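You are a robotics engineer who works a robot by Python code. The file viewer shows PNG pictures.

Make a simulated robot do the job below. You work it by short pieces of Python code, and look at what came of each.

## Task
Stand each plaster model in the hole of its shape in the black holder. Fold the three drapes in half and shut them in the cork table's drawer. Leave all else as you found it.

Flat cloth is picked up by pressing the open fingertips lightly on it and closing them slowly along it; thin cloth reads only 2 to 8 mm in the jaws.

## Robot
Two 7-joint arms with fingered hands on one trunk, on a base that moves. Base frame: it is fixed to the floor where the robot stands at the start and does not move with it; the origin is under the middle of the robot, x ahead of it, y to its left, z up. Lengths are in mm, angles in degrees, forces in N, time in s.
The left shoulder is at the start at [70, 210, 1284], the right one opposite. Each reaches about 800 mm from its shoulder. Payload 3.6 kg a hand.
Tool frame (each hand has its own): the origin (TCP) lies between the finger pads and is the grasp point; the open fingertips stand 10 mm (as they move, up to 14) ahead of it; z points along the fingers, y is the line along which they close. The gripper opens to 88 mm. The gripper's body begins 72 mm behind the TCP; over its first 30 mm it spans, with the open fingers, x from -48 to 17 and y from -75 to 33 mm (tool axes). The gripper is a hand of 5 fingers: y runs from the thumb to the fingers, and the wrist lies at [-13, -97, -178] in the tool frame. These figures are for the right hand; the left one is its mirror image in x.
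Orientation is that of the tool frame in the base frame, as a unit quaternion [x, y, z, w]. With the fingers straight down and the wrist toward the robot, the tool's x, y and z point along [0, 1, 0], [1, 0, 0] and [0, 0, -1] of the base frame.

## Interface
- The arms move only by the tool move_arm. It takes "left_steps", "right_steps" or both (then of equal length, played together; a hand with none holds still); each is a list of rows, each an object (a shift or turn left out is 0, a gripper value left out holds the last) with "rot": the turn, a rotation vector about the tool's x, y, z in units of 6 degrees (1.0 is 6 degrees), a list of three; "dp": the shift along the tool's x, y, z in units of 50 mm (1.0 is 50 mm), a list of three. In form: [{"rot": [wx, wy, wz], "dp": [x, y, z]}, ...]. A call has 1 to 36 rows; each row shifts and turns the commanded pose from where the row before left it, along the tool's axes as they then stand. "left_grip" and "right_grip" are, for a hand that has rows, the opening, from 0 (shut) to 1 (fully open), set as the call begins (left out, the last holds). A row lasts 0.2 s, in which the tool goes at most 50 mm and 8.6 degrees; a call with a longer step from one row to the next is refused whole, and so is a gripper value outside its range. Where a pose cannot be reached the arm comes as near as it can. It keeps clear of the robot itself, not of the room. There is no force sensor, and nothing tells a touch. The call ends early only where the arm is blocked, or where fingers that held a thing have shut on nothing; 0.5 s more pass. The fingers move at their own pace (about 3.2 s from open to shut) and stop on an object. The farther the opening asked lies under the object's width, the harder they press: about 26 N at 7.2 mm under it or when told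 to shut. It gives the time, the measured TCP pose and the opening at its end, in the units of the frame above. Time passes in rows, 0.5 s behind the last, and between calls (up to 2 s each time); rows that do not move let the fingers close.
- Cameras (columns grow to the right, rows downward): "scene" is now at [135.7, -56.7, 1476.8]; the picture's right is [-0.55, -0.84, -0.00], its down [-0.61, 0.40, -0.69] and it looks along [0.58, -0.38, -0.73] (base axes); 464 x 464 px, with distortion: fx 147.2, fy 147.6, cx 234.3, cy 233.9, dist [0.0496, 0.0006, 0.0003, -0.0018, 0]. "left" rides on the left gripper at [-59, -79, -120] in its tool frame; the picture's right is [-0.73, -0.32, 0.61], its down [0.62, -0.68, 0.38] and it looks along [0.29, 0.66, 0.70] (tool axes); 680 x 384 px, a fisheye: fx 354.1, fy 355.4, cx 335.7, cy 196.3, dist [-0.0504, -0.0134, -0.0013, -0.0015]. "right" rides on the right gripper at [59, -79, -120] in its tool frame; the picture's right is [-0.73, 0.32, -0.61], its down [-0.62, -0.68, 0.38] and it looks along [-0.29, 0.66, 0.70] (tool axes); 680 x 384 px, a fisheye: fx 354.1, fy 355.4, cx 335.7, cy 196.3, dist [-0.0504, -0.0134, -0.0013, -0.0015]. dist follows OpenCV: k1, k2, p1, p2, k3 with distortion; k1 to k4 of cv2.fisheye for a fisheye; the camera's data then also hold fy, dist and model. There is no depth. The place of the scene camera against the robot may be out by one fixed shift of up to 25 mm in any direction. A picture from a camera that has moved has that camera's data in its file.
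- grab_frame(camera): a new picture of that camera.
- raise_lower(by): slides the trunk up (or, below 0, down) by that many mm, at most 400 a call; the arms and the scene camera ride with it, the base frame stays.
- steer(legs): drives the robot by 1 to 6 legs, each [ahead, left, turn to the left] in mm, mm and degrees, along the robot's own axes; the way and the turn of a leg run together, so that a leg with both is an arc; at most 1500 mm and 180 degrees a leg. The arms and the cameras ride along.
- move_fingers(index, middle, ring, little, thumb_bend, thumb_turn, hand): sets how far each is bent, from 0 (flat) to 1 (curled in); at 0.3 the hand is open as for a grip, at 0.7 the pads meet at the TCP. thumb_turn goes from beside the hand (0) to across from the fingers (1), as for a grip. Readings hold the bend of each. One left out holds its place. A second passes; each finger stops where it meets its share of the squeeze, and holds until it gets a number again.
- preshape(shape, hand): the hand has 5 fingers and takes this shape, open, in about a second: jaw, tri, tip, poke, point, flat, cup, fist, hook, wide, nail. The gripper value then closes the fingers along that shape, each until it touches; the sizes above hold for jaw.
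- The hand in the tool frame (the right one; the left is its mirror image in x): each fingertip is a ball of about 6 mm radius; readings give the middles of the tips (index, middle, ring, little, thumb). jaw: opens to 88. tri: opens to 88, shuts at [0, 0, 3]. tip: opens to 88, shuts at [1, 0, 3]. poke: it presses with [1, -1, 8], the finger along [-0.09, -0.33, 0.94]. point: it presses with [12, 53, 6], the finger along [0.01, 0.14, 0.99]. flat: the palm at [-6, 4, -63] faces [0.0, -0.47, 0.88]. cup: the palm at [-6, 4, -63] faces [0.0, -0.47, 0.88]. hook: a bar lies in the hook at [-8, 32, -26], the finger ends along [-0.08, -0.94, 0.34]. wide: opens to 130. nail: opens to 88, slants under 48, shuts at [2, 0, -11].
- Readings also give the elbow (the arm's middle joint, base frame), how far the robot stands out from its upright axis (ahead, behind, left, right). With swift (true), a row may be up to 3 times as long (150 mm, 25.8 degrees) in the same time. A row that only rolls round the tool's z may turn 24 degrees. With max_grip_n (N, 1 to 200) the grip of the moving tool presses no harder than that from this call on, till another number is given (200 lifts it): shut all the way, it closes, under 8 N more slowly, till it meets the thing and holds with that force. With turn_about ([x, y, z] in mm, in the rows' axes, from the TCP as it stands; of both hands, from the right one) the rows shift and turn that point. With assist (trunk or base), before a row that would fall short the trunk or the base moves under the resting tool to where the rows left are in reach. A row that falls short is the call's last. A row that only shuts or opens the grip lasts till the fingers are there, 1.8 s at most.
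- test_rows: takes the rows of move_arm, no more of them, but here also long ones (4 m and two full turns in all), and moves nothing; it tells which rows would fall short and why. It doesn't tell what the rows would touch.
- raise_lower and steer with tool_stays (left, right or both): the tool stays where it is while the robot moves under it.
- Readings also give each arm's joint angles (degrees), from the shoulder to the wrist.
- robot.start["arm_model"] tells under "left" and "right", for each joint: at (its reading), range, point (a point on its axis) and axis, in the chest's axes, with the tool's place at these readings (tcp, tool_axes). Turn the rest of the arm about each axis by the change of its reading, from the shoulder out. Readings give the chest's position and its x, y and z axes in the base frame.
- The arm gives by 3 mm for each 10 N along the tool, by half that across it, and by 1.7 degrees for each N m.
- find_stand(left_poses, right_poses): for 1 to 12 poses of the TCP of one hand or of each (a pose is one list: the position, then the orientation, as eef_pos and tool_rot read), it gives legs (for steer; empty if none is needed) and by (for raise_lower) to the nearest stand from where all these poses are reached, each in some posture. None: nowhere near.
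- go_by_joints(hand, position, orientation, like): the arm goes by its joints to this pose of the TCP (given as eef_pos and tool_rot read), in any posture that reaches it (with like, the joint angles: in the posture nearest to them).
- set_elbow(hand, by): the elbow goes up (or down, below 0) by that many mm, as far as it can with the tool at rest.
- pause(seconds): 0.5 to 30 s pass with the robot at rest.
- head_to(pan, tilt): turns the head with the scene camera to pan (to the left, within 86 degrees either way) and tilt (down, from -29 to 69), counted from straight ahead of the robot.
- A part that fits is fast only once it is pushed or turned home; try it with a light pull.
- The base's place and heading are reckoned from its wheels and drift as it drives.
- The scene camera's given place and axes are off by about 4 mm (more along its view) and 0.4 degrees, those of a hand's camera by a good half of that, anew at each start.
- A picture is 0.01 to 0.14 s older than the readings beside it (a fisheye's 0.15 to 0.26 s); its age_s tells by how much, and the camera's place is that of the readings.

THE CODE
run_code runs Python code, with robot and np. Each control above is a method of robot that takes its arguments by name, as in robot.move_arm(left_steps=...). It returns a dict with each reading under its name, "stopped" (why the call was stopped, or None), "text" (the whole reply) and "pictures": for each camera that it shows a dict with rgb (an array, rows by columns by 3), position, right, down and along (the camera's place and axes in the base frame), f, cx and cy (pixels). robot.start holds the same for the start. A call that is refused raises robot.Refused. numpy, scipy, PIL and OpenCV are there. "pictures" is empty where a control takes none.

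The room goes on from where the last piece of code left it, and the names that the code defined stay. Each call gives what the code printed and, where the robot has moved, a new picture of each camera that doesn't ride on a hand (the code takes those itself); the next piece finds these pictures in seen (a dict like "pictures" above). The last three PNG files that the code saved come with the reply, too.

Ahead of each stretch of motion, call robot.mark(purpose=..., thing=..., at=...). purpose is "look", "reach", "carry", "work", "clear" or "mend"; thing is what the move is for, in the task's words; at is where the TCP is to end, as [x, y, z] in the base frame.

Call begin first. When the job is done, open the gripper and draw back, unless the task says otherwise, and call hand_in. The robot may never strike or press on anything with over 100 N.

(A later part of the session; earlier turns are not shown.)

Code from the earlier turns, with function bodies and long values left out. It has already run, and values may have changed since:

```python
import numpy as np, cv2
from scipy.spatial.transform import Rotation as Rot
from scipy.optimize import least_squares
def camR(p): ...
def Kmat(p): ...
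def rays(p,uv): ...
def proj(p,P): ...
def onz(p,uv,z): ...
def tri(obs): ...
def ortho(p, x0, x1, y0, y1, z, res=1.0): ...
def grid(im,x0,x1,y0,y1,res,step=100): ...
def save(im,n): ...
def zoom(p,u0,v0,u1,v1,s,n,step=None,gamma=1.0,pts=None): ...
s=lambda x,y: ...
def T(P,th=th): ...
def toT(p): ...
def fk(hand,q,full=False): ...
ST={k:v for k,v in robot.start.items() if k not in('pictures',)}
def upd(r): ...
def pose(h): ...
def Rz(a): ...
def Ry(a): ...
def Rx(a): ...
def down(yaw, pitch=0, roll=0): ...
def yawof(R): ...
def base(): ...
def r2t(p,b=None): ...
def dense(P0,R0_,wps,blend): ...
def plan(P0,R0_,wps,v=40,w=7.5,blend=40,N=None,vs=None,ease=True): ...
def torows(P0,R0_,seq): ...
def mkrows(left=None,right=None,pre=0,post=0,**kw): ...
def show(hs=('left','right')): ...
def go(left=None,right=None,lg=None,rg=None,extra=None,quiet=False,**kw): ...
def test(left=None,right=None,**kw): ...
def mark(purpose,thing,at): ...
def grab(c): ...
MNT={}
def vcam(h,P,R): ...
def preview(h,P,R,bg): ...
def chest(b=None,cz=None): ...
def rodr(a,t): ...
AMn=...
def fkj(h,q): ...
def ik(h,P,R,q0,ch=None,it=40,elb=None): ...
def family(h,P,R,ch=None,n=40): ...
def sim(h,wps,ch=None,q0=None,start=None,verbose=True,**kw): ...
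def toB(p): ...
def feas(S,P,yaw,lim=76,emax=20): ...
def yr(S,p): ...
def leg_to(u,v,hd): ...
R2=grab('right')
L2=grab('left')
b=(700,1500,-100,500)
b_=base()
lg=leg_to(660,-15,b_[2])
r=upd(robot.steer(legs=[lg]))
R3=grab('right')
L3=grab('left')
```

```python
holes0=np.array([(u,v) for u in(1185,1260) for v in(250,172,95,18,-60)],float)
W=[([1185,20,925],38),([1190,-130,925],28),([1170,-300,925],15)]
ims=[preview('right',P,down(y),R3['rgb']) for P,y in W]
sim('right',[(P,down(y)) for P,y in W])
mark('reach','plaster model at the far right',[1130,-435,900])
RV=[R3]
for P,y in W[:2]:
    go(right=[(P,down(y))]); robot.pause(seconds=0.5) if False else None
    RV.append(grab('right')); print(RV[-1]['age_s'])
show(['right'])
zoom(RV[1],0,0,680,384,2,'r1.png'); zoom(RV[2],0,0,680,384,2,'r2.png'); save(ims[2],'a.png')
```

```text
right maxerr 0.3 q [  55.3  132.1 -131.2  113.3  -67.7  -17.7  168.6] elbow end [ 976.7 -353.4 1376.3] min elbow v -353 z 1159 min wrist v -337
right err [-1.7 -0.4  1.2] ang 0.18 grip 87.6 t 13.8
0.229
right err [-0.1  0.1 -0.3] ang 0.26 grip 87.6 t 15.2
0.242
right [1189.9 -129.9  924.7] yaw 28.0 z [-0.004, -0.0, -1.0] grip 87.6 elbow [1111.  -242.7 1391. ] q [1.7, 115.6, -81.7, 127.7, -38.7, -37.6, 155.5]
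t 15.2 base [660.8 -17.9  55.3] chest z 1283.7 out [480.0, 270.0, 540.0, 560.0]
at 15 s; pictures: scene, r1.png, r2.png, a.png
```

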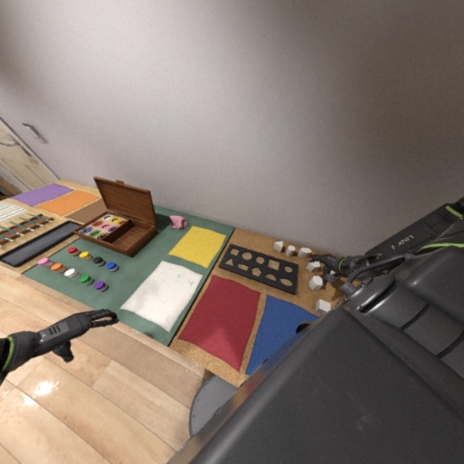

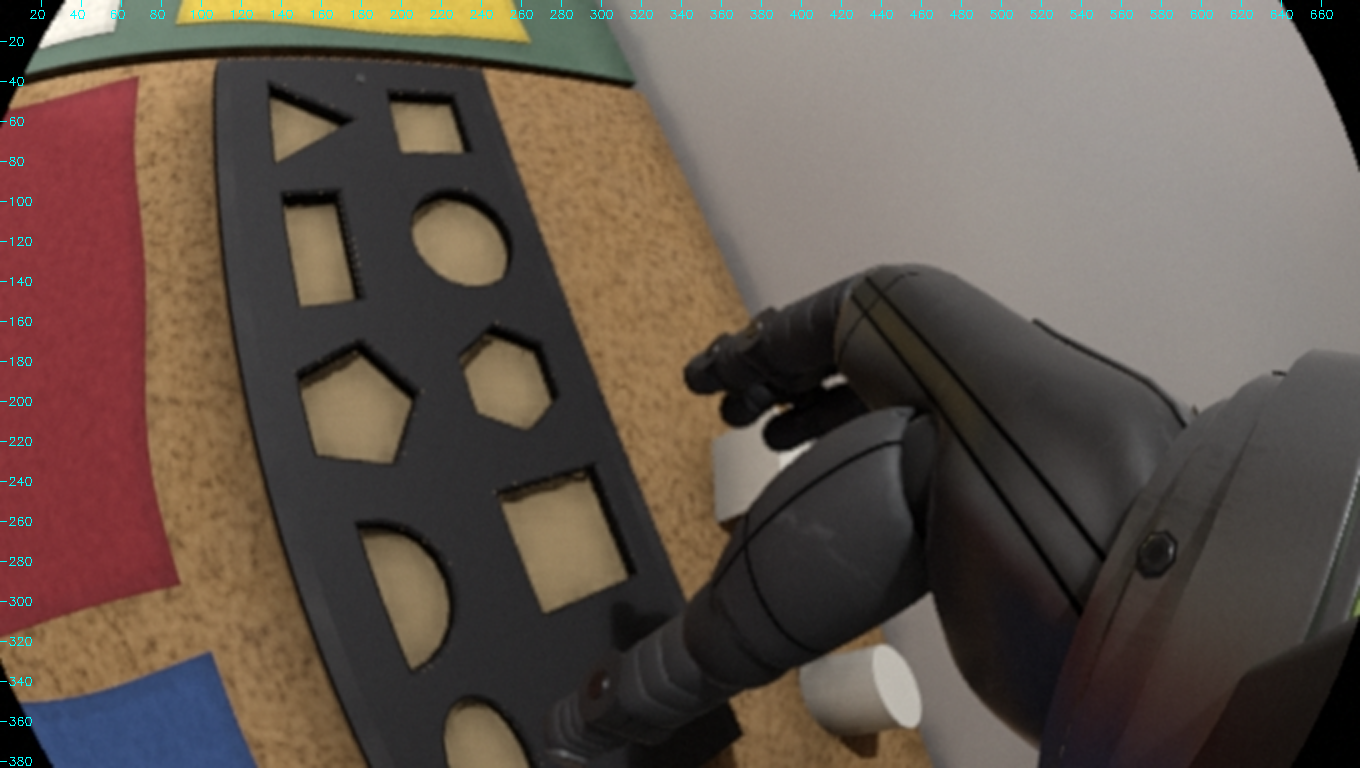

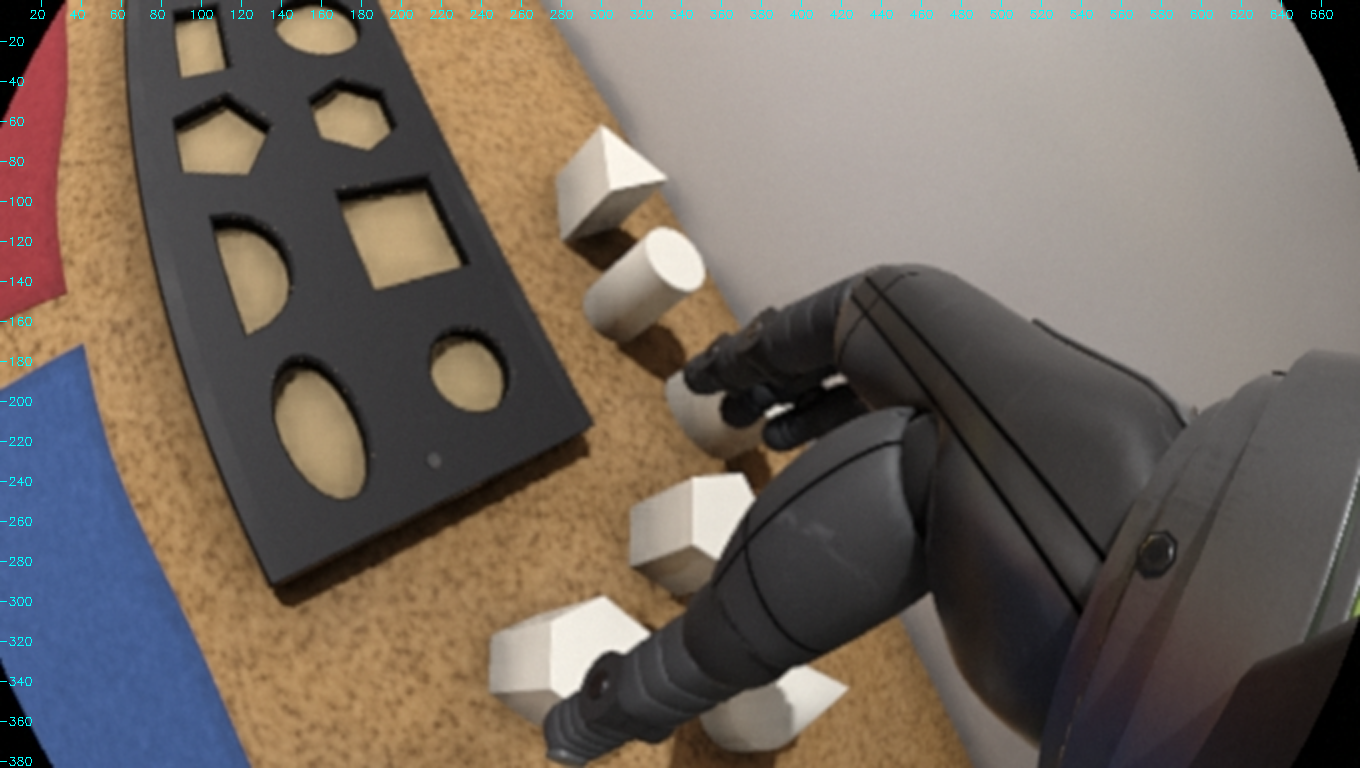

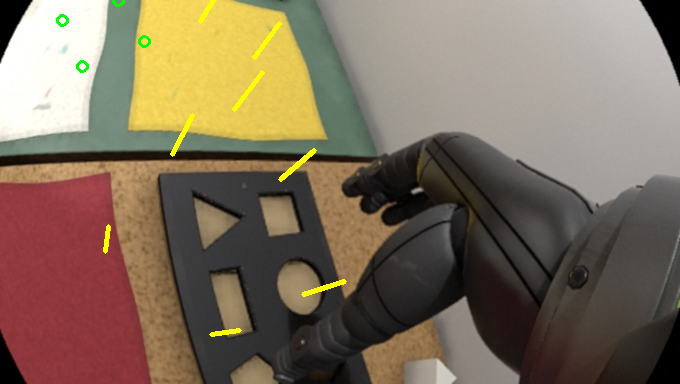

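```python
p=grab('right'); print(p['position']-RV[2]['position'], np.abs(p['rgb'].astype(int)-RV[2]['rgb']).mean()); RV[2]=p
P,R=pose('right')
for P_,y in((P,28),([1170,-300,925],15),([1130,-435,830],0),([1260,250,830],60)):
    print(P_,y)
    for e,q in family('right',P_,down(y),n=60)[::4]: print('  ',e,q)
```

```text
[0. 0. 0.] 14.383988204656863
[1189.9 -129.9  924.7] 28
   [ 835.8 -196.  1001.3] [-24.8   2.   64.6 127.1  39.7 -81.  -21.3]
   [ 835.5 -197.4 1001.9] [-25.    2.1  64.4 127.1  39.8 -80.8 -21.1]
   [ 835.4 -198.7 1002.5] [-25.3   2.3  64.3 127.1  39.9 -80.6 -20.8]
   [ 834.  -214.  1009.7] [-28.3   3.8  62.6 127.1  40.9 -78.3 -18.1]
   [ 833.6 -247.3 1028.8] [-34.9   7.5  59.  127.1  42.9 -73.1 -12.1]
   [ 838.8 -287.  1059.1] [-43.4  12.9  55.  127.1  44.7 -65.9  -4.1]
   [ 866.5 -346.2 1130.5] [-59.4  24.7  49.5 127.1  45.  -51.6  12.5]
   [ 878.7 -358.2 1153.7] [ -64.1   28.4   48.5  127.1 -135.9   47.5 -162. ]
   [ 982.2 -366.5 1294.6] [  80.7  128.3 -128.1  127.1 -163.3   26.9 -108.6]
   [1163.1   18.2 1304.9] [  99.2   32.8  132.2  127.1  -40.5  -79.3 -150.4]
   [1166.     5.2 1316.5] [102.3  35.1 132.4 127.1 138.5  76.9  26.8]
   [1168.2  -75.5 1367. ] [ -58.8  132.3  -49.7  127.1  -45.1  -63.3 -168.4]
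   [1100.3 -258.6 1386. ] [ 10.2 114.9 -87.  127.1 144.3  35.  -29.9]
   [1140.8 -181.4 1393.6] [153.1  60.5 116.6 127.1 136.2  46.8  -8.7]
[1170, -300, 925] 15
   [ 823.  -225.5 1017.4] [-29.2   2.7  88.7 113.2  52.3 -80.9 -33. ]
   [ 822.3 -226.4 1018. ] [-29.4   2.7  88.5 113.2  52.5 -80.7 -32.8]
   [ 820.  -230.1 1020.5] [ -30.4    2.7   87.9  113.2 -127.    79.9  147.8]
   [ 813.1 -241.6 1028.9] [-33.6   2.9  85.8 113.2  54.6 -77.2 -30.2]
   [ 796.8 -276.1 1059.3] [-43.3   4.2  79.4 113.2  59.2 -68.6 -24.4]
   [ 790.  -341.5 1144.5] [-64.2  10.6  66.5 113.2  66.9 -48.3 -12.3]
   [ 791.1 -345.3 1151.3] [-65.7  11.2  65.6 113.2  67.3 -46.8 -11.5]
   [1170.5 -149.3 1307.9] [ 108.3   63.3  117.7  113.2  -54.7  -77.1 -150.6]
   [1163.6 -167.7 1326. ] [ 119.6   65.6  111.3  113.2  -57.3  -72.4 -153.9]
   [1154.3 -186.6 1342.4] [-47.6 112.8 -76.7 113.2 120.3  67.6  23. ]
   [1129.4 -225.  1368.5] [-19.8 112.  -94.9 113.2 116.2  57.9  17.1]
   [ 976.3 -353.9 1376.1] [  55.2  131.9 -131.1  113.2  112.8   17.6  -11.7]
   [ 988.6 -347.2 1380.8] [  51.8  130.  -130.6  113.2  -68.7  -20.5  171.9]
[1130, -435, 830] 0
   [ 898.7 -187.8  997.2] [-11.8  11.1 118.5  82.5  37.8 -80.2 -62.8]
   [ 872.1 -203.  1002. ] [ -17.7    8.3  111.7   82.6 -135.9   75.7  122.5]
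   [ 853.1 -216.6 1009. ] [-22.7   6.6 106.2  82.5  49.  -71.8 -53.6]
   [ 836.  -231.5 1018.7] [-27.7   5.4 100.6  82.5  53.7 -67.5 -50. ]
   [ 807.1 -266.  1047.7] [-39.    4.6  88.1  82.5  63.5 -57.4 -43. ]
   [ 798.5 -281.8 1063.8] [-44.1   5.   82.4  82.5  67.8 -52.5 -40.4]
   [ 794.  -338.3 1136.6] [-62.9  11.1  61.5  82.5  85.3 -32.6 -33.4]
   [ 797.4 -345.5 1148.1] [-65.5  12.6  58.5  82.5  88.4 -29.5 -33. ]
   [1106.9 -269.9 1228.3] [  -5.4   83.5 -125.8   82.5  -54.8  -66.5 -142.4]
   [1097.3 -284.4 1242.1] [-50.3  84.5 -75.5  82.5 121.1  62.4  34.6]
   [1088.1 -295.8 1251.9] [ 101.3   97.5  137.1   82.5  -62.1  -59.  -147.6]
[1260, 250, 830] 60
   [ 981.    -5.7 1005.7] [  18.6    7.1   19.6   76.2 -162.8   63.   151.2]
   [ 973.9    5.1 1006.1] [ 19.6   4.5  23.2  76.2  15.1 -63.8 -31.9]
   [ 965.8   18.9 1007.7] [ 21.    1.4  27.6  76.2  12.3 -64.6 -35.8]
   [1012.2  -43.8 1012.4] [ 16.2  17.5   5.9  76.2  25.2 -58.9 -16.9]
   [1019.5  -51.  1015.5] [ 16.   19.8   3.   76.2  26.8 -57.8 -14.4]
   [1036.8  -65.9 1024.5] [ 16.   25.   -4.   76.2  30.4 -55.2  -8.6]
   [ 937.4  105.2 1046.3] [ 35.5 -14.2  58.   76.2  -5.2 -66.  -60.3]
   [ 937.2  125.5 1063.3] [ 40.7 -16.8  66.9  76.2  -9.9 -65.2 -66.8]
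   [1122.7  -97.1 1106.7] [ 30.9  48.8 -49.6  76.2  44.2 -37.8  22. ]
   [1142.7  -89.7 1138.5] [ 42.1  53.  -69.2  76.2  46.  -31.7  32.6]
   [1153.2  -80.9 1159.5] [ 50.8  54.3 -83.3  76.2  46.1 -27.7  40.5]
   [1168.6  -11.2 1239.3] [  84.2   45.4 -140.5   76.2 -162.6   12.9  -77.6]
   [1047.2  170.4 1242.1] [ 86.6  -2.7 146.   76.2 137.3  40.9  57. ]
at 15 s; pictures: none, as the robot has not moved
```

```python
zoom(RV[2],0,0,680,384,2,'r2.png',gamma=0.7)
print('dot',tri([(RV[0],(243,184.5)),(RV[1],(179,38))]))
print('corner',tri([(RV[0],(305.5,171)),(RV[1],(240,34))]))
print('tri',tri([(RV[0],(203.5,249.5)),(RV[1],(137,80))]))
print('pent',tri([(RV[1],(196.5,231)),(RV[2],(123,86))]),tri([(RV[1],(157,227)),(RV[2],(90.5,85.5))]))
print('sq',tri([(RV[1],(271.5,306)),(RV[2],(187.5,144))]))
b=(1110,1340,-130,320); ims=[]
for p in RV: ims.append(grid((255*(ortho(p,*b,800,0.5)/255.)**0.6).astype(np.uint8),*b,0.5,50))
save(np.vstack(ims),'a.png')
```

```text
dot (array([1211.5,  280.1,  797.3]), [1.6, 1.4])
corner (array([1291.3,  294.7,  796.8]), [0.7, 0.7])
tri (array([1160. ,  223.4,  796.6]), [2.1, 1.9])
pent (array([1188.3,   79.2,  783.7]), [0.9, 0.8]) (array([1155.8,   89. ,  783.8]), [0.8, 0.7])
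sq (array([1230. ,    2.3,  783.6]), [0.5, 0.5])
at 15 s; pictures: r2.png, a.png
```

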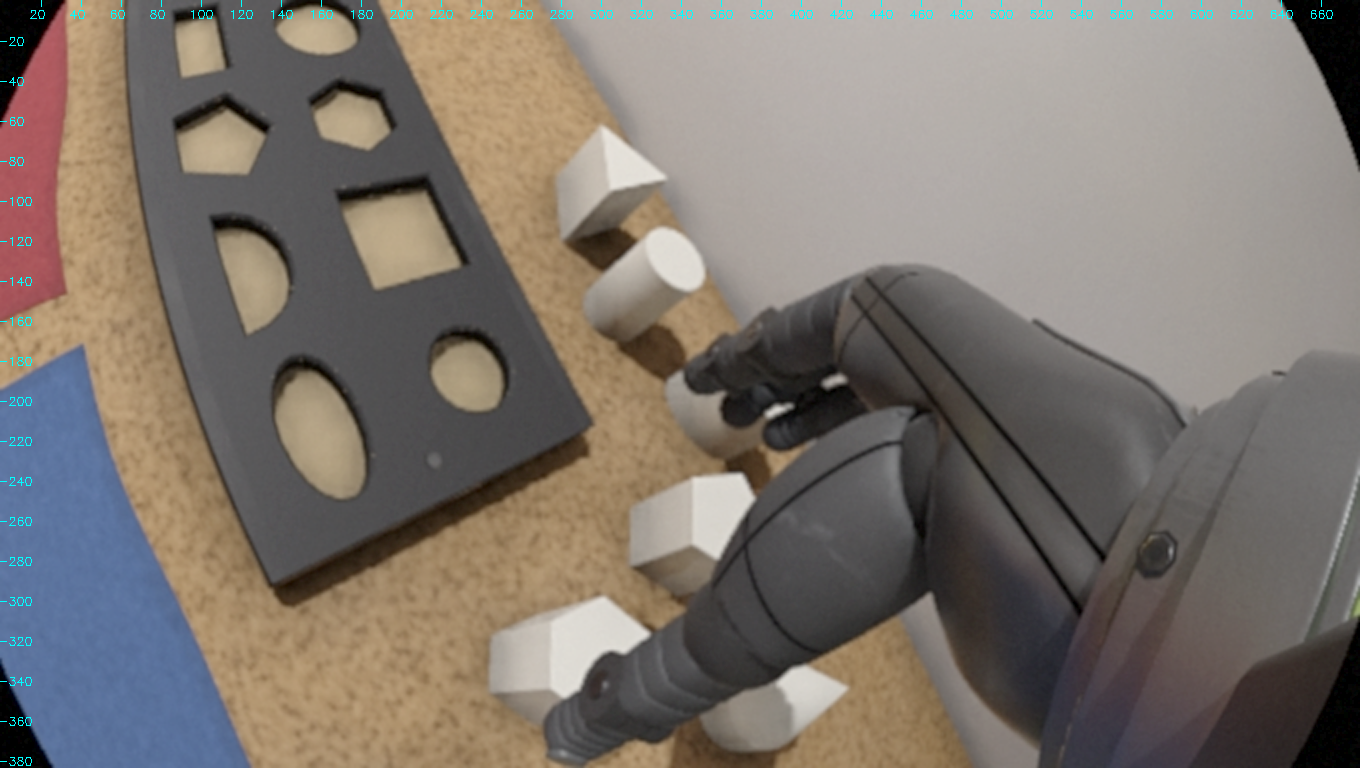

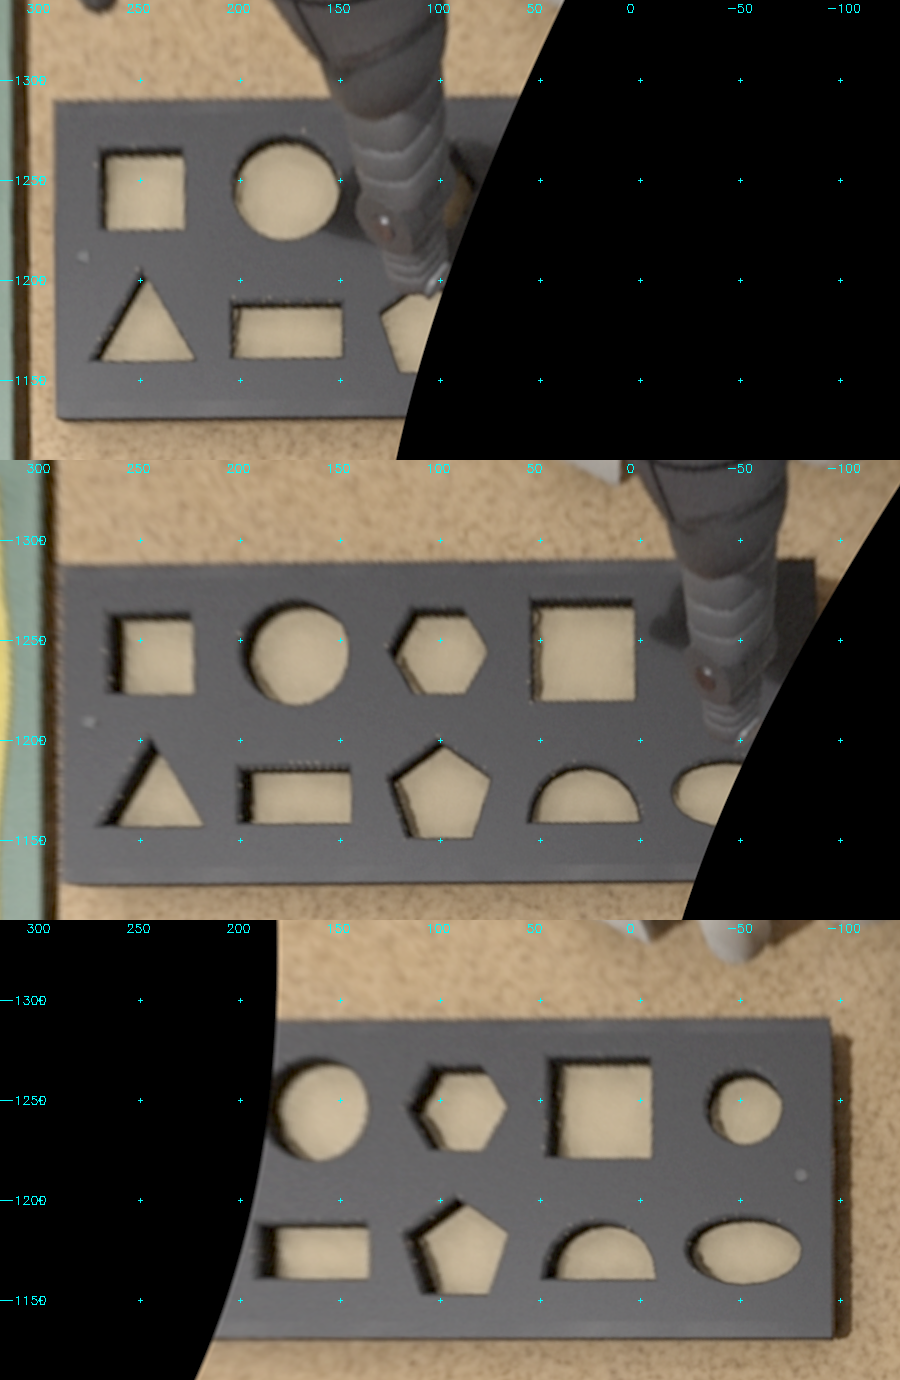

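```python
from scipy.ndimage import map_coordinates, gaussian_filter
def tcp_of(p):
    h=p['cam']; R=camR(p)@np.linalg.inv(MNT[h][1]); U,_,V=np.linalg.svd(R); R=U@V
    return p['position']-R@MNT[h][0],R
for p in RV: print(tcp_of(p)[0]-p['tcp'][0], camR(p)@camR(p).T-np.eye(3))
a=zoom(RV[0],180,175,330,345,5,None,gamma=0.5,step=10); b=zoom(RV[2],95,80,265,250,5,None,gamma=0.5,step=10)
save(np.hstack([a,b]),'a.png')
zoom(RV[2],230,50,440,384,4,'b.png',step=10)
```

```text
[-0.4 -0.3 -0.2] [[ 0. -0.  0.]
 [-0.  0.  0.]
 [ 0.  0. -0.]]
[-0.4 -0.2 -0. ] [[ 0.  0.  0.]
 [ 0.  0.  0.]
 [ 0.  0. -0.]]
[-0.1 -0.1  0. ] [[-0. -0.  0.]
 [-0. -0. -0.]
 [ 0. -0.  0.]]
at 15 s; pictures: a.png, b.png
```

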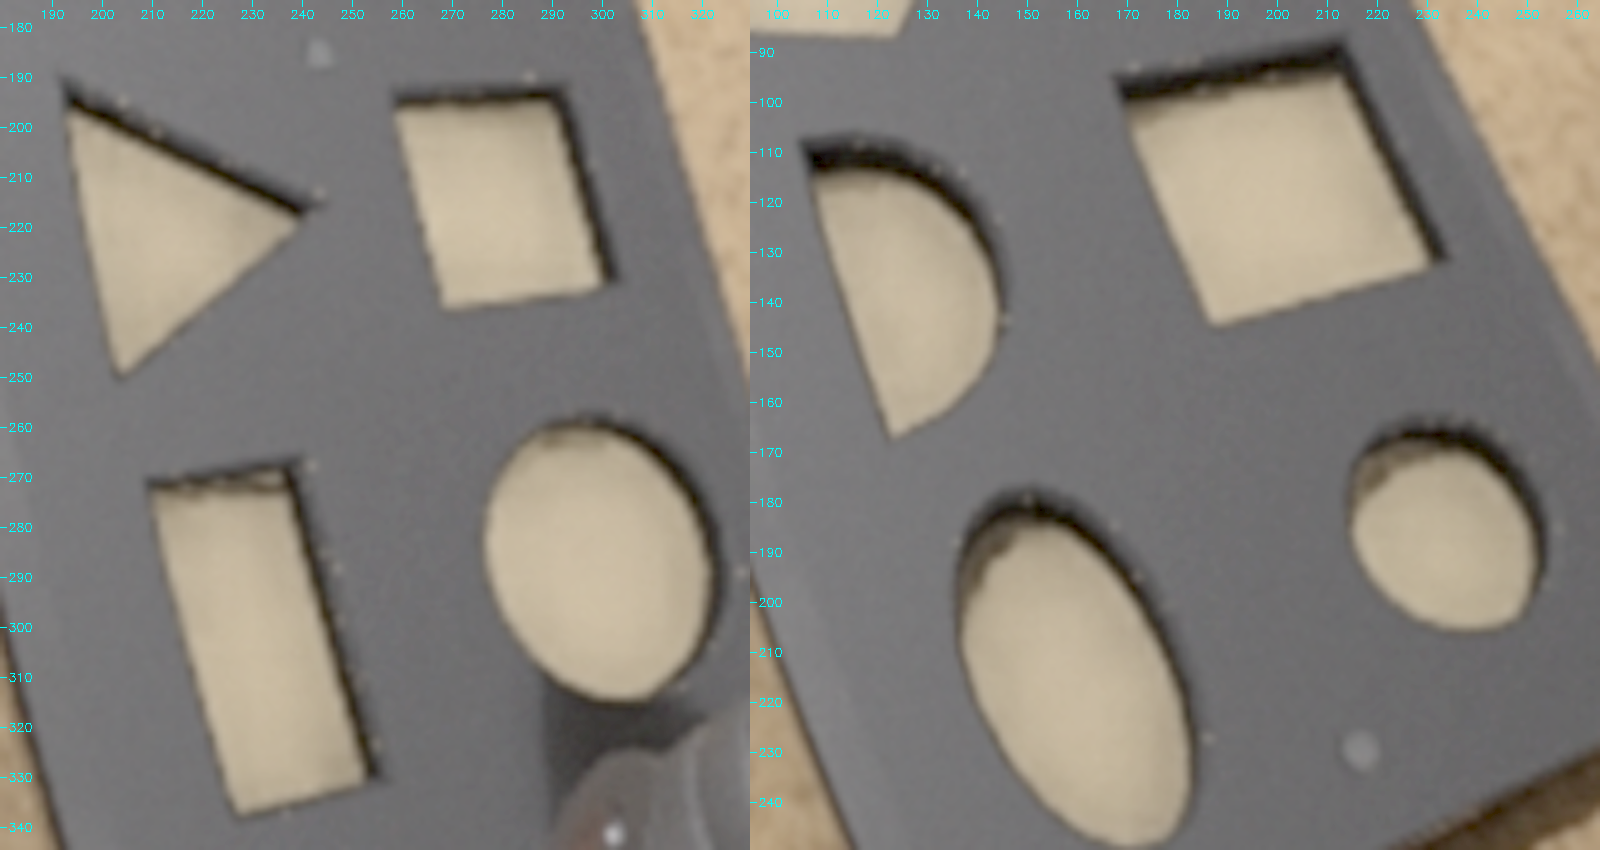

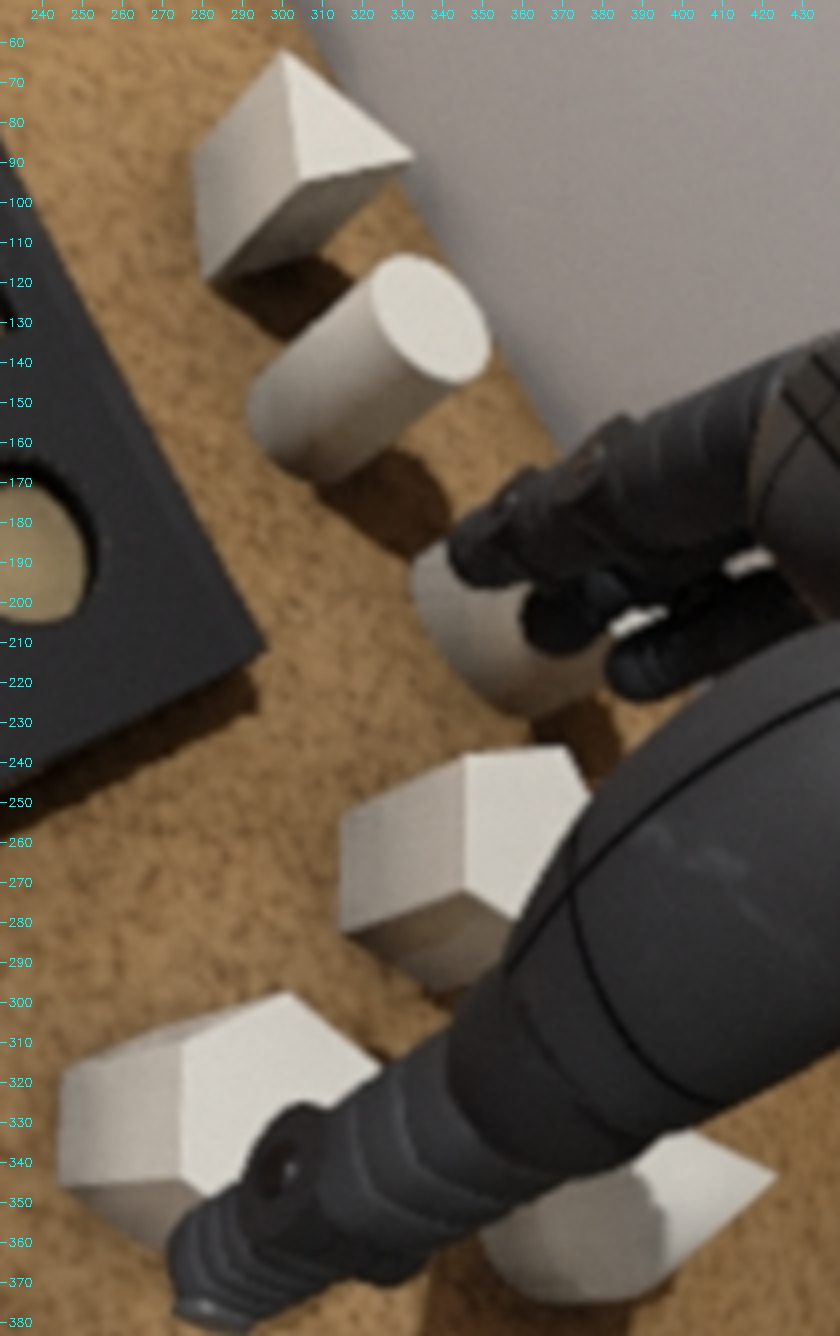

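```python
CAL={'right':np.zeros(6),'left':np.zeros(6)}
def cc(p,cal=None,off=None):
    h=p['cam']
    if h=='scene': return p
    cal=CAL[h] if cal is None else cal
    if '_T' not in p: p['_T']=tcp_of(p)
    q=dict(p); C=camR(p)@Rot.from_rotvec(np.radians(cal[3:])).as_matrix()
    q['position']=p['position']+p['_T'][1]@cal[:3]+(0 if off is None else off); q['right'],q['down'],q['along']=C.T
    return q
def outline(kind,s,n=48):
    # CCW outline in own axes (x = +u, y = +v): points, outward normals
    def poly(V):
        V=np.array(V,float); P=[];N=[]; per=sum(np.linalg.norm(V[(i+1)%len(V)]-V[i]) for i in range(len(V)))
        for i in range(len(V)):
            a,b=V[i],V[(i+1)%len(V)]; k=n//len(V); t=np.linspace(0.15,0.85,k)[:,None]
            P.append(a+(b-a)*t); d=(b-a)/np.linalg.norm(b-a); N.append(np.tile([d[1],-d[0]],(k,1)))
        return np.vstack(P),np.vstack(N)
    if kind in('tri','sq','rect','pent','hex'): return poly(verts(kind,s))
    if kind in('circ','ell'):
        a,b=(s[0],s[0]) if kind=='circ' else s; t=np.linspace(0,2*np.pi,n,endpoint=False)
        N=np.c_[np.cos(t)/a,np.sin(t)/b]; return np.c_[a*np.cos(t),b*np.sin(t)],N/np.linalg.norm(N,axis=1,keepdims=True)
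    if kind=='semi':   # origin at circle centre, flat side at x=-s[1]
        t=np.linspace(-1.4,1.4,n*2//3); k=n-len(t)
        return np.vstack([np.c_[s[0]*np.cos(t),s[0]*np.sin(t)],np.c_[np.full(k,-s[1]),np.linspace(.85,-.85,k)*s[0]]]),np.vstack([np.c_[np.cos(t),np.sin(t)],np.tile([-1,0],(k,1))])
def verts(kind,s):   # s = inradius
    if kind=='rect': return np.array([(s[0],-s[1]),(s[0],s[1]),(-s[0],s[1]),(-s[0],-s[1])])
    if kind in('circ','ell'):
        a,b=(s[0],s[0]) if kind=='circ' else s; t=np.linspace(0,2*np.pi,48,endpoint=False); return np.c_[a*np.cos(t),b*np.sin(t)]
    if kind=='semi':
        t=np.linspace(-np.pi/2,np.pi/2,25); return np.vstack([[-s[1],-s[0]],np.c_[s[0]*np.cos(t),s[0]*np.sin(t)],[-s[1],s[0]]])
    k,a0={'tri':(3,0),'sq':(4,45),'pent':(5,0),'hex':(6,30)}[kind]; t=np.radians(a0)+np.arange(k)*2*np.pi/k
    return s[0]/np.cos(np.pi/k)*np.c_[np.cos(t),np.sin(t)]
def R2(a): a=np.radians(a); return np.array([[np.cos(a),-np.sin(a)],[np.sin(a),np.cos(a)]])
HANDM=np.zeros((384,680),np.uint8)
cv2.fillPoly(HANDM,[np.array([(336,186),(345,170),(380,148),(420,132),(450,124),(520,150),(600,190),(680,165),(680,384),(500,384),(460,305),(410,340),(330,378),(300,384),(266,384),(268,350),(300,318),(340,298),(355,262),(385,232),(360,218)])],1)
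def chan(p,kind='lum'):
    k='_'+kind
    if k not in p:
        f=p['rgb'].astype(float)
        p[k]=gaussian_filter({'lum':f.mean(2),'blue':f[...,2],'red':f[...,0]}[kind],0.6)
    return p[k]
def edges(p,uv,nr,rng=3,pol=0,thr=4,kind='lum',mask=None,w=0.0):
    im=chan(p,kind); t=np.arange(-rng-1,rng+1.01,0.25); tg=np.c_[-nr[:,1],nr[:,0]]
    pr=0
    for o in(-1,0,1):
        X=uv[:,None,:]+t[None,:,None]*nr[:,None,:]+o*tg[:,None,:]; pr=pr+map_coordinates(im,[X[...,1],X[...,0]],order=3 if False else 1,mode='nearest')/3
    g=(pr[:,8:]-pr[:,:-8])/2; tt=t[4:-4]
    pol=np.broadcast_to(pol,len(uv))[:,None]; g=np.where(pol==0,np.abs(g),g*pol)
    i=np.argmax(g*np.exp(-w*(tt/rng)**2),1); ok=(i>0)&(i<len(tt)-1)&(g[np.arange(len(i)),i]>thr); d=np.zeros(len(i))
    for j in np.where(ok)[0]:
        lo,hi=max(i[j]-5,0),min(i[j]+6,len(tt)); ww=np.maximum(g[j,lo:hi]-0.6*g[j,i[j]],0); d[j]=(ww*tt[lo:hi]).sum()/ww.sum()
    m=uv+d[:,None]*nr
    ok&=(m[:,0]>4)&(m[:,0]<675)&(m[:,1]>4)&(m[:,1]<379)&(np.hypot(m[:,0]-336,m[:,1]-196)<335)
    if mask is not None: ok&=mask[np.clip(m[:,1].astype(int),0,383),np.clip(m[:,0].astype(int),0,679)]==0
    return m,ok
def pnorm(q,P,Tn,Out):
    a=proj(q,P); t=proj(q,P+0.5*Tn)-a; n=np.c_[t[:,1],-t[:,0]]; n/=np.linalg.norm(n,axis=1,keepdims=True)+1e-12
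    o=proj(q,P+0.5*Out)-a; n*=np.sign((n*o).sum(1))[:,None]; return a,n
HOLES={'cube':['sq',1245,248,[20.5]],'cone':['circ',1245,174,[26.5]],'hex':['hex',1245,98,[21]],'pyr':['sq',1245,22,[25.5]],'cyl':['circ',1245,-53,[18.5]],
       'tri':['tri',1175,249,[15]],'rect':['rect',1175,175,[14,29]],'pent':['pent',1175,97,[22]],'semi':['semi',1162,22,[29,1]],'ell':['ell',1175,-53,[16.5,29]]}
HG=dict(zh=797.,zf=787.,psi=0.)
def hole_pts(H,G,name):
    k,u,v,s=H[name]; P,N=outline(k,s); M=R2(G['psi']); return P@M.T+[u,v],N@M.T
def pack():
    x=[HG['zh'],HG['zf'],HG['psi']]
    for n,(k,u,v,s) in HOLES.items(): x+=[u,v]+list(s)
    return np.array(x,float)
def unpack(x):
    G=dict(zh=x[0],zf=x[1],psi=x[2]); i=3; H={}
    for n,(k,u,v,s) in HOLES.items(): H[n]=[k,x[i],x[i+1],list(x[i+2:i+2+len(s)])]; i+=2+len(s)
    return H,G
def fit_holder(views,rngs=(6,4,3,2),calfree=True,psig=0.3):
    global HOLES,HG
    nv=len(views); x=np.r_[pack(),CAL['right'],np.concatenate([v.get('off',np.zeros(3)) for v in views])]; nh=len(pack())
    for rng in rngs:
        H,G=unpack(x); obs=[]
        for vi,V in enumerate(views):
            q=cc(V['p'],x[nh:nh+6],x[nh+6+3*vi:nh+9+3*vi])
            for n in V.get('holes',H):
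                P,N=hole_pts(H,G,n); toc=q['position'][:2]-P; f=(N*toc).sum(1)/(q['position'][2]-G['zh'])
                far=f<0; z=np.where(far,G['zf'],G['zh']); N3=np.c_[N,0*z]
                a,nr=pnorm(q,np.c_[P,z],np.c_[-N[:,1],N[:,0],0*z],N3)
                m,ok=edges(V['p'],a,nr,rng,-1,10,'red',V.get('mask',HANDM))
                ok&=(f>0.02)|(f<-0.3)
                # drop points hidden by the rim / floor outline
                k,u,v,s=H[n]; vv=(verts(k,s)@R2(G['psi']).T+[u,v])
                for zz,sel in((G['zh'],far),(G['zf'],~far)):
                    c=proj(q,np.c_[vv,np.full(len(vv),zz)]).astype(np.float32)
                    for j in np.where(sel&ok)[0]:
                        if cv2.pointPolygonTest(c,(float(a[j,0]),float(a[j,1])),True)<(1.5 if far[j] else 0): ok[j]=False
                if ok.sum()>3: obs.append((vi,n,np.where(ok)[0],far[ok],m[ok],nr[ok]))
        def res(x):
            H,G=unpack(x); r=[]; qs=[cc(V['p'],x[nh:nh+6],x[nh+6+3*vi:nh+9+3*vi]) for vi,V in enumerate(views)]; hp={n:hole_pts(H,G,n)[0] for n in H}
            for vi,n,idx,far,m,nr in obs:
                r.append(((proj(qs[vi],np.c_[hp[n][idx],np.where(far,G['zf'],G['zh'])])-m)*nr).sum(1)/0.5)
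            r.append(x[nh:nh+3]/1.5 if calfree else (x[nh:nh+3]-CAL['right'][:3])*100); r.append(x[nh+3:nh+6]/0.15 if calfree else (x[nh+3:nh+6]-CAL['right'][3:])*1000)
            for vi,V in enumerate(views): r.append(x[nh+6+3*vi:nh+9+3*vi]/V.get('sig',psig))
            r.append((x[:nh]-x0[:nh])/10)
            return np.concatenate(r)
        x0=x.copy(); so=least_squares(res,x,loss='soft_l1',x_scale=1.0,max_nfev=15); x=so.x
    no=sum(len(o[2]) for o in obs); print('n',no,'rms px %.2f'%(np.sqrt(np.mean(so.fun[:no]**2))*0.5),'med %.2f'%(np.median(np.abs(so.fun[:no]))*0.5))
    HOLES,HG=unpack(x); CAL['right']=x[nh:nh+6].copy()
    for vi,V in enumerate(views): V['off']=x[nh+6+3*vi:nh+9+3*vi].copy()
    print({k:round(float(v),2) for k,v in HG.items()},'cal',np.round(CAL['right'],2).tolist(),[np.round(V['off'],1).tolist() for V in views])
    for n,(k,u,v,s) in HOLES.items(): print(n,'%.1f %.1f'%(u,v),np.round(s,2).tolist())
HV=[dict(p=RV[0]),dict(p=RV[1],sig=10,off=np.array([0,6.,0])),dict(p=RV[2])]
fit_holder(HV)
```

```text
n 765 rms px 0.27 med 0.14
{'zh': 788.14, 'zf': 780.65, 'psi': -0.08} cal [0.92, -0.01, 0.01, 0.01, 0.15, 0.25] [[-0.1, -0.0, 0.1], [2.9, -1.8, -1.7], [0.1, 0.0, -0.1]]
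cube 1254.8 253.5 [21.34]
cone 1255.0 178.4 [27.27]
hex 1255.3 103.1 [22.25]
pyr 1255.3 27.2 [26.4]
cyl 1255.1 -48.0 [19.12]
tri 1179.9 253.6 [15.29]
rect 1180.1 177.8 [14.27, 27.83]
pent 1180.2 103.1 [22.44]
semi 1167.2 27.6 [27.63, 1.93]
ell 1179.9 -48.1 [17.38, 28.93]
at 15 s; pictures: none, as the robot has not moved
```

```python
ZT=778.7
# model: dict(kind,s,h,P(3, bottom centre),R(3x3), apex)
def model_samples(M,cam):
    k,s,h=M['kind'],M['s'],M['h']; R=M['R']; c=R.T@(cam-M['P']); out=[]   # (fn index) local point, tangent, outward, polarity
    P,N=outline(k,s,40); V=verts(k,s); ap=M.get('apex',0)
    facing=((c[:2]-P)*N).sum(1)/np.linalg.norm(c[:2]-P,axis=1)
    for j in range(len(P)):
        t=[-N[j,1],N[j,0],0]
        if not ap: out.append(('o',j,1.,t,[*N[j],0] if facing[j]<0 else [0,0,-1] if facing[j]>0.3 else [*N[j],0],-1,'top' if facing[j]<0 else 'crease'))
        elif facing[j]>0.25: out.append(('o',j,1.,t,[0,0,-1],0,'crease'))
        if facing[j]>0.15: out.append(('o',j,0.,t,[*N[j],0],-1,'bot'))
    n=len(V); E=np.roll(V,-1,0)-V; FN=np.c_[E[:,1],-E[:,0]]; FN/=np.linalg.norm(FN,axis=1,keepdims=True)
    fv=((c[:2]-V)*FN).sum(1)/np.linalg.norm(c[:2]-V,axis=1); smooth=k in('circ','ell')
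    for i in range(n):
        a,b=fv[i-1]>0,fv[i]>0; o=FN[i-1]+FN[i]; sharp=FN[i-1]@FN[i]<0.8
        if a!=b:
            for f in np.linspace(.15,.85,8): out.append(('v',i,f,[0,0,1],[*o,0],-1,'sil'))
        elif a and b and sharp and min(fv[i-1],fv[i])>0.15:
            for f in np.linspace(.15,.85,8): out.append(('v',i,f,[0,0,1],[o[1],-o[0],0],0,'crease'))
    if ap:
        A=np.array([0,0,h+ap]); V3=np.c_[V,np.full(n,h)]; F3=np.cross(np.roll(V3,-1,0)-V3,A-V3); F3/=np.linalg.norm(F3,axis=1,keepdims=True); fv=((c-V3)*F3).sum(1)
        for i in range(n):
            a,b=fv[i-1]>0,fv[i]>0; o=F3[i-1]+F3[i]
            if a!=b:
                for f in np.linspace(.1,.85,10): out.append(('a',i,f,A-V3[i],o,-1,'sil'))
            elif a and b and not smooth:
                for f in np.linspace(.1,.85,10): out.append(('a',i,f,A-V3[i],np.cross(o,A-V3[i]),0,'crease'))
    return out
def model_pts(M,S):
    P,_=outline(M['kind'],M['s'],40); V=verts(M['kind'],M['s']); h=M['h']; ap=M.get('apex',0)
    X=np.array([[*P[j],f*h] if t=='o' else [*V[j],f*h] if t=='v' else [*(V[j]*(1-f)),h+f*ap] for t,j,f,*_ in S])
    return X@M['R'].T+M['P']
def hull(M,q):
    V=verts(M['kind'],M['s']); X=np.vstack([np.c_[V,0*V[:,0]],np.c_[V,0*V[:,0]+M['h']],[[0,0,M['h']+M.get('apex',0)]]])@M['R'].T+M['P']
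    return cv2.convexHull(proj(q,X).astype(np.float32))
def draw_model(im,M,q,u0,v0,s,col=(255,0,255)):
    S=model_samples(M,q['position'])
    for a in proj(q,model_pts(M,S)): cv2.circle(im,(int((a[0]-u0+.5)*s),int((a[1]-v0+.5)*s)),1,col,-1)
def fit_model(M,views,free='xy yaw s h',rngs=(8,5,3,2),sig=None,out=None,others=(),use=None,verbose=True):
    M0=dict(M); ns=len(M['s']); sg=dict(xy=20,z=20,yaw=30,tilt=10,s=5,h=20,apex=20); sg.update(sig or {})
    fr=free.split(); sv=np.array([sg[k] if k in fr else 0 for k in['xy','xy','z','tilt','tilt','yaw']+['s']*ns+['h','apex']],float)
    if M['kind']=='circ': sv[5]=0
    if M['kind']=='semi': sv[7]=0
    if not M.get('apex',0): sv[-1]=0
    act=np.where(sv>0)[0]
    def mk(y):
        x=np.zeros(len(sv)); x[act]=y; m=dict(M0); m['P']=M0['P']+x[:3]; m['R']=Rot.from_rotvec(np.radians([x[3],x[4],0])).as_matrix()@Rz(x[5])@M0['R']
        m['s']=list(np.array(M0['s'])+x[6:6+ns]); m['h']=M0['h']+x[-2]; m['apex']=M0.get('apex',0)+x[-1]; return m
    y=np.zeros(len(act)); views=[v if 'p' in v else dict(p=v) for v in views]; qs=[cc(v['p'],off=v.get('off')) for v in views]
    for rng in rngs:
        m=mk(y); obs=[]
        for V,q in zip(views,qs):
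            mask=V.get('mask',V['p'].get('mask',HANDM)).copy()
            for o in others:
                if np.linalg.norm(o['P']-q['position'])<np.linalg.norm(m['P']-q['position']): cv2.fillConvexPoly(mask,hull(o,q).astype(np.int32),1)
            S=model_samples(m,q['position'])
            if use: S=[a for a in S if a[6] in use]
            X=model_pts(m,S)
            a,nr=pnorm(q,X,np.array([a[3] for a in S],float)@m['R'].T/1,np.array([a[4] for a in S],float)@m['R'].T)
            pol=np.array([0 if a_[6]=='crease' else a_[5] for a_ in S])
            mm,ok=edges(V['p'],a,nr,rng,pol,3,'blue',mask,w=0.5)
            ok&=mask[np.clip(a[:,1].astype(int),0,383),np.clip(a[:,0].astype(int),0,679)]==0
            obs.append(([a_ for a_,o in zip(S,ok) if o],mm[ok],nr[ok]))
        def res(y):
            m=mk(y); return np.concatenate([((proj(q,model_pts(m,S))-mm)*nr).sum(1)/0.5 for q,(S,mm,nr) in zip(qs,obs) if len(S)]+[y/sv[act]])
        so=least_squares(res,y,loss='cauchy',f_scale=max(1,rng/2),max_nfev=25); y=so.x
    m=mk(y); no=sum(len(o[0]) for o in obs); sd=np.sqrt(np.diag(np.linalg.inv(so.jac.T@so.jac)))
    if verbose: print(m.get('name'),'P',np.round(m['P'],1).tolist(),'yaw %.1f'%myaw(m),'tilt',np.round(np.degrees(m['R'][:2,2]),1).tolist(),'s',np.round(m['s'],2).tolist(),'h %.1f ap %.1f'%(m['h'],m['apex']),'n',no,'med px %.2f'%(np.median(np.abs(so.fun[:no]))*.5),'sd',np.round(sd,2).tolist())
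    if out is not None:
        for V,q,(S,mm,nr) in zip(views,qs,obs):
            hh=hull(m,q).reshape(-1,2); c=(hh.min(0)+hh.max(0))/2; r=int(max(45,(hh.max(0)-hh.min(0)).max()/2+14)); u0=int(np.clip(c[0]-r,0,680-2*r)); v0=int(np.clip(c[1]-r,0,max(384-2*r,0))); sc=480/(2*r)
            im=zoom(V['p'],u0,v0,u0+2*r,min(v0+2*r,384),sc,None,gamma=0.8); draw_model(im,m,q,u0,v0,sc)
            for a in mm: cv2.circle(im,(int((a[0]-u0+.5)*sc),int((a[1]-v0+.5)*sc)),1,(0,200,0),-1)
            o=np.zeros((480,480,3),np.uint8); o[:min(480,im.shape[0]),:min(480,im.shape[1])]=im[:480,:480]; out.append(o)
    return m
def myaw(M): return np.degrees(np.arctan2(M['R'][1,0],M['R'][0,0]))
def sheet(out,n,w=3):
    out=list(out)
    while len(out)%min(w,len(out)): out.append(np.zeros_like(out[0]))
    w=min(w,len(out)); save(np.vstack([np.hstack(out[i:i+w]) for i in range(0,len(out),w)]),n)
def vert_h(q,b,t):
    B=onz(q,b,ZT)[0]; d=rays(q,t)[0]; k=((B-q['position'])[:2]@d[:2])/(d[:2]@d[:2]); return B,(q['position']+k*d)[2]-ZT
q=cc(RV[2])
print('tri',vert_h(q,(280.5,120),(304,94)),vert_h(q,(277,88),(300,61.5)))
B,hh=vert_h(q,(280.5,120),(304,94)); print(onz(q,[(304,94),(300,61.5),(333,87.5)],ZT+hh))
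print('cyl',vert_h(q,(292,147),(323,118)),onz(q,(337,128.5),ZT+60))
print('D',vert_h(q,(314,282),(345,272))); B,hh=vert_h(q,(314,282),(345,272)); print(onz(q,[(345,272),(345,238),(370,236)],ZT+hh))
print('E',vert_h(q,(244,345),(274,344))); B,hh=vert_h(q,(244,345),(274,344)); print(onz(q,[(274,344),(274.5,309),(301,297)],ZT+hh))
```

```text
tri (array([1350.6,    5.8,  778.7]), np.float64(48.23385128390191)) (array([1370.7,   47.7,  778.7]), np.float64(49.4879460211647))
[[1350.1    6.7  826.9]
 [1372.2   48.7  826.9]
 [1398.7    9.7  826.9]]
cyl (array([1346. ,  -28.1,  778.7]), np.float64(57.16459674896964)) [[1352.6  -42.8  838.7]]
D (array([1285.6, -158.1,  778.7]), np.float64(45.57204001604839))
[[1285.4 -159.   824.3]
 [1304.8 -135.   824.3]
 [1334.  -146.3  824.3]]
E (array([1192.5, -168.9,  778.7]), np.float64(52.02267915929099))
[[1192.1 -169.5  830.7]
 [1207.  -149.7  830.7]
 [1231.  -153.4  830.7]]
at 15 s; pictures: none, as the robot has not moved
```

```python
def mkM(name,kind,s,h,u,v,yaw,apex=0): return dict(name=name,kind=kind,s=list(s),h=h,P=np.array([u,v,ZT],float),R=Rz(yaw),apex=apex)
MOD={}
o=[]
MOD['tri']=fit_model(mkM('tri','tri',[14],48.5,1373.7,21.7,-26),[RV[2]],out=o,rngs=(4,3,2))
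MOD['cyl']=fit_model(mkM('cyl','circ',[17.5],58,1354,-42.5,0),[RV[2]],out=o,rngs=(5,3,2))
MOD['pent']=fit_model(mkM('pent','pent',[21],45.5,1311.5,-160,-2+108),[RV[2]],out=o,rngs=(5,3,2))
MOD['hex']=fit_model(mkM('hex','hex',[21],52,1216,-172,22),[RV[2]],out=o,rngs=(5,3,2))
sheet(o,'a.png',2)
```

```text
tri P [1372.8, 20.0, 778.7] yaw -27.0 tilt [0.0, 0.0] s [13.93] h 49.0 ap 0.0 n 80 med px 0.09 sd [0.34, 0.18, 0.34, 0.11, 0.29]
cyl P [1357.9, -41.7, 778.7] yaw 0.0 tilt [0.0, 0.0] s [18.04] h 56.2 ap 0.0 n 63 med px 0.10 sd [0.46, 0.18, 0.11, 0.39]
pent P [1310.9, -160.4, 778.7] yaw 105.5 tilt [0.0, 0.0] s [21.04] h 47.3 ap 0.0 n 43 med px 0.07 sd [0.3, 0.32, 0.72, 0.24, 0.37]
hex P [1215.9, -172.7, 778.7] yaw 22.3 tilt [0.0, 0.0] s [20.92] h 52.9 ap 0.0 n 45 med px 0.12 sd [0.24, 0.25, 0.59, 0.19, 0.49]
at 15 s; pictures: a.png
```

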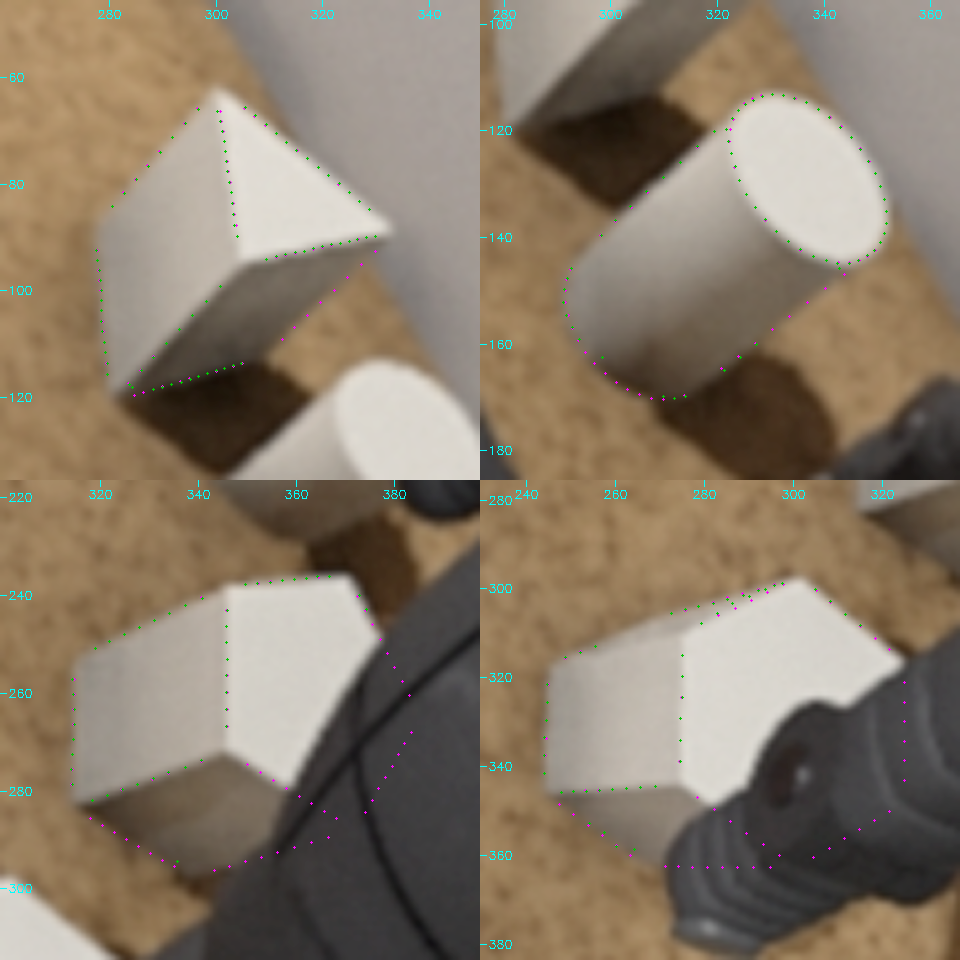

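```python
def simp(h,wps,**kw):
    q=np.array(ST[h+'_joint angles'] if 'q0' not in kw else kw.pop('q0'),float); st=kw.pop('start',pose(h)); ch=kw.pop('ch',None)
    for w in wps:
        o=sim(h,[w],q0=q,start=st,verbose=False,ch=ch); q=o[-1][0]; st=(np.array(w[0],float),w[1]); Q=np.array([a[0] for a in o]); rg=AMn[h]['rg']
        mg=np.minimum(Q-rg[:,0],rg[:,1]-Q).min(0)
        print('  ',np.round(w[0]),'yaw %4.0f'%yawof(w[1]),'err %.1f'%max(a[1] for a in o),'q',np.round(q),'elb',np.round(o[-1][2][3]),'margin j%d %.0f'%(mg.argmin()+1,mg.min()))
    return q
for y0,y1 in((33,60),(93,120),(-27,0)):
    print(y0,y1)
    simp('right',[([1373,20,880],down(y0)),([1373,20,812],down(y0)),([1373,20,880],down(y0)),([1180,254,860],down(y1)),([1180,254,815],down(y1)),([1180,254,880],down(y1))])
```

```text
33 60
   [1373   20  880] yaw   33 err 4.4 q [-65. 115.  -0.  85. -17. -11. 152.] elb [1174. -132. 1312.] margin j1 1
   [1373   20  812] yaw   33 err 65.7 q [-65. 105.   6.  88.   6. -13. 117.] elb [1164. -175. 1294.] margin j1 1
   [1373   20  880] yaw   33 err 50.7 q [-65. 115.  -0.  85. -17. -11. 152.] elb [1174. -132. 1312.] margin j1 1
   [1180  254  860] yaw   60 err 97.9 q [-65. 124.  13. 110. -16. -22. 136.] elb [1176.  -80. 1333.] margin j1 1
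   [1180  254  815] yaw   60 err 128.8 q [-65. 124.  11. 111. -16. -22. 136.] elb [1176.  -81. 1333.] margin j1 1
   [1180  254  880] yaw   60 err 117.0 q [-65. 124.  14. 110. -16. -22. 136.] elb [1176.  -80. 1334.] margin j1 1
93 120
   [1373   20  880] yaw   93 err 0.3 q [  77.   70. -131.   50.   -2.   47.   74.] elb [1169. -142. 1238.] margin j7 7
   [1373   20  812] yaw   93 err 0.3 q [  55.   56. -124.   24.   13.   56.   66.] elb [1153.  -94. 1160.] margin j3 18
   [1373   20  880] yaw   93 err 0.3 q [  78.   70. -132.   50.   -1.   47.   74.] elb [1170. -141. 1238.] margin j3 15
   [1180  254  860] yaw  120 err 0.1 q [  86.   46. -137.   75.  -13.   27.   84.] elb [1171.  -14. 1249.] margin j3 10
   [1180  254  815] yaw  120 err 0.0 q [  76.   43. -131.   66.  -10.   28.   78.] elb [1161.   -4. 1210.] margin j3 13
   [1180  254  880] yaw  120 err 0.0 q [  91.   47. -139.   78.  -14.   27.   86.] elb [1173.  -19. 1266.] margin j3 8
-27 0
   [1373   20  880] yaw  -27 err 0.3 q [ 14.  63. -28.  83.  27. -78.  98.] elb [1126. -180. 1142.] margin j6 3
   [1373   20  812] yaw  -27 err 0.0 q [ 16.  55. -32.  71.  20. -69.  98.] elb [1112. -155. 1108.] margin j6 5
   [1373   20  880] yaw  -27 err 0.0 q [ 14.  63. -28.  83.  26. -78.  98.] elb [1125. -180. 1142.] margin j6 3
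   [1180  254  860] yaw    0 err 0.1 q [  67.   43. -104.   92.   35.  -80.  123.] elb [1152.   -4. 1182.] margin j6 1
   [1180  254  815] yaw    0 err 0.0 q [  62.   39. -105.   84.   33.  -75.  125.] elb [1139.    7. 1159.] margin j6 3
   [1180  254  880] yaw    0 err 0.0 q [  72.   44. -108.   95.   39.  -80.  125.] elb [1158.   -1. 1203.] margin j6 1
at 15 s; pictures: none, as the robot has not moved
```

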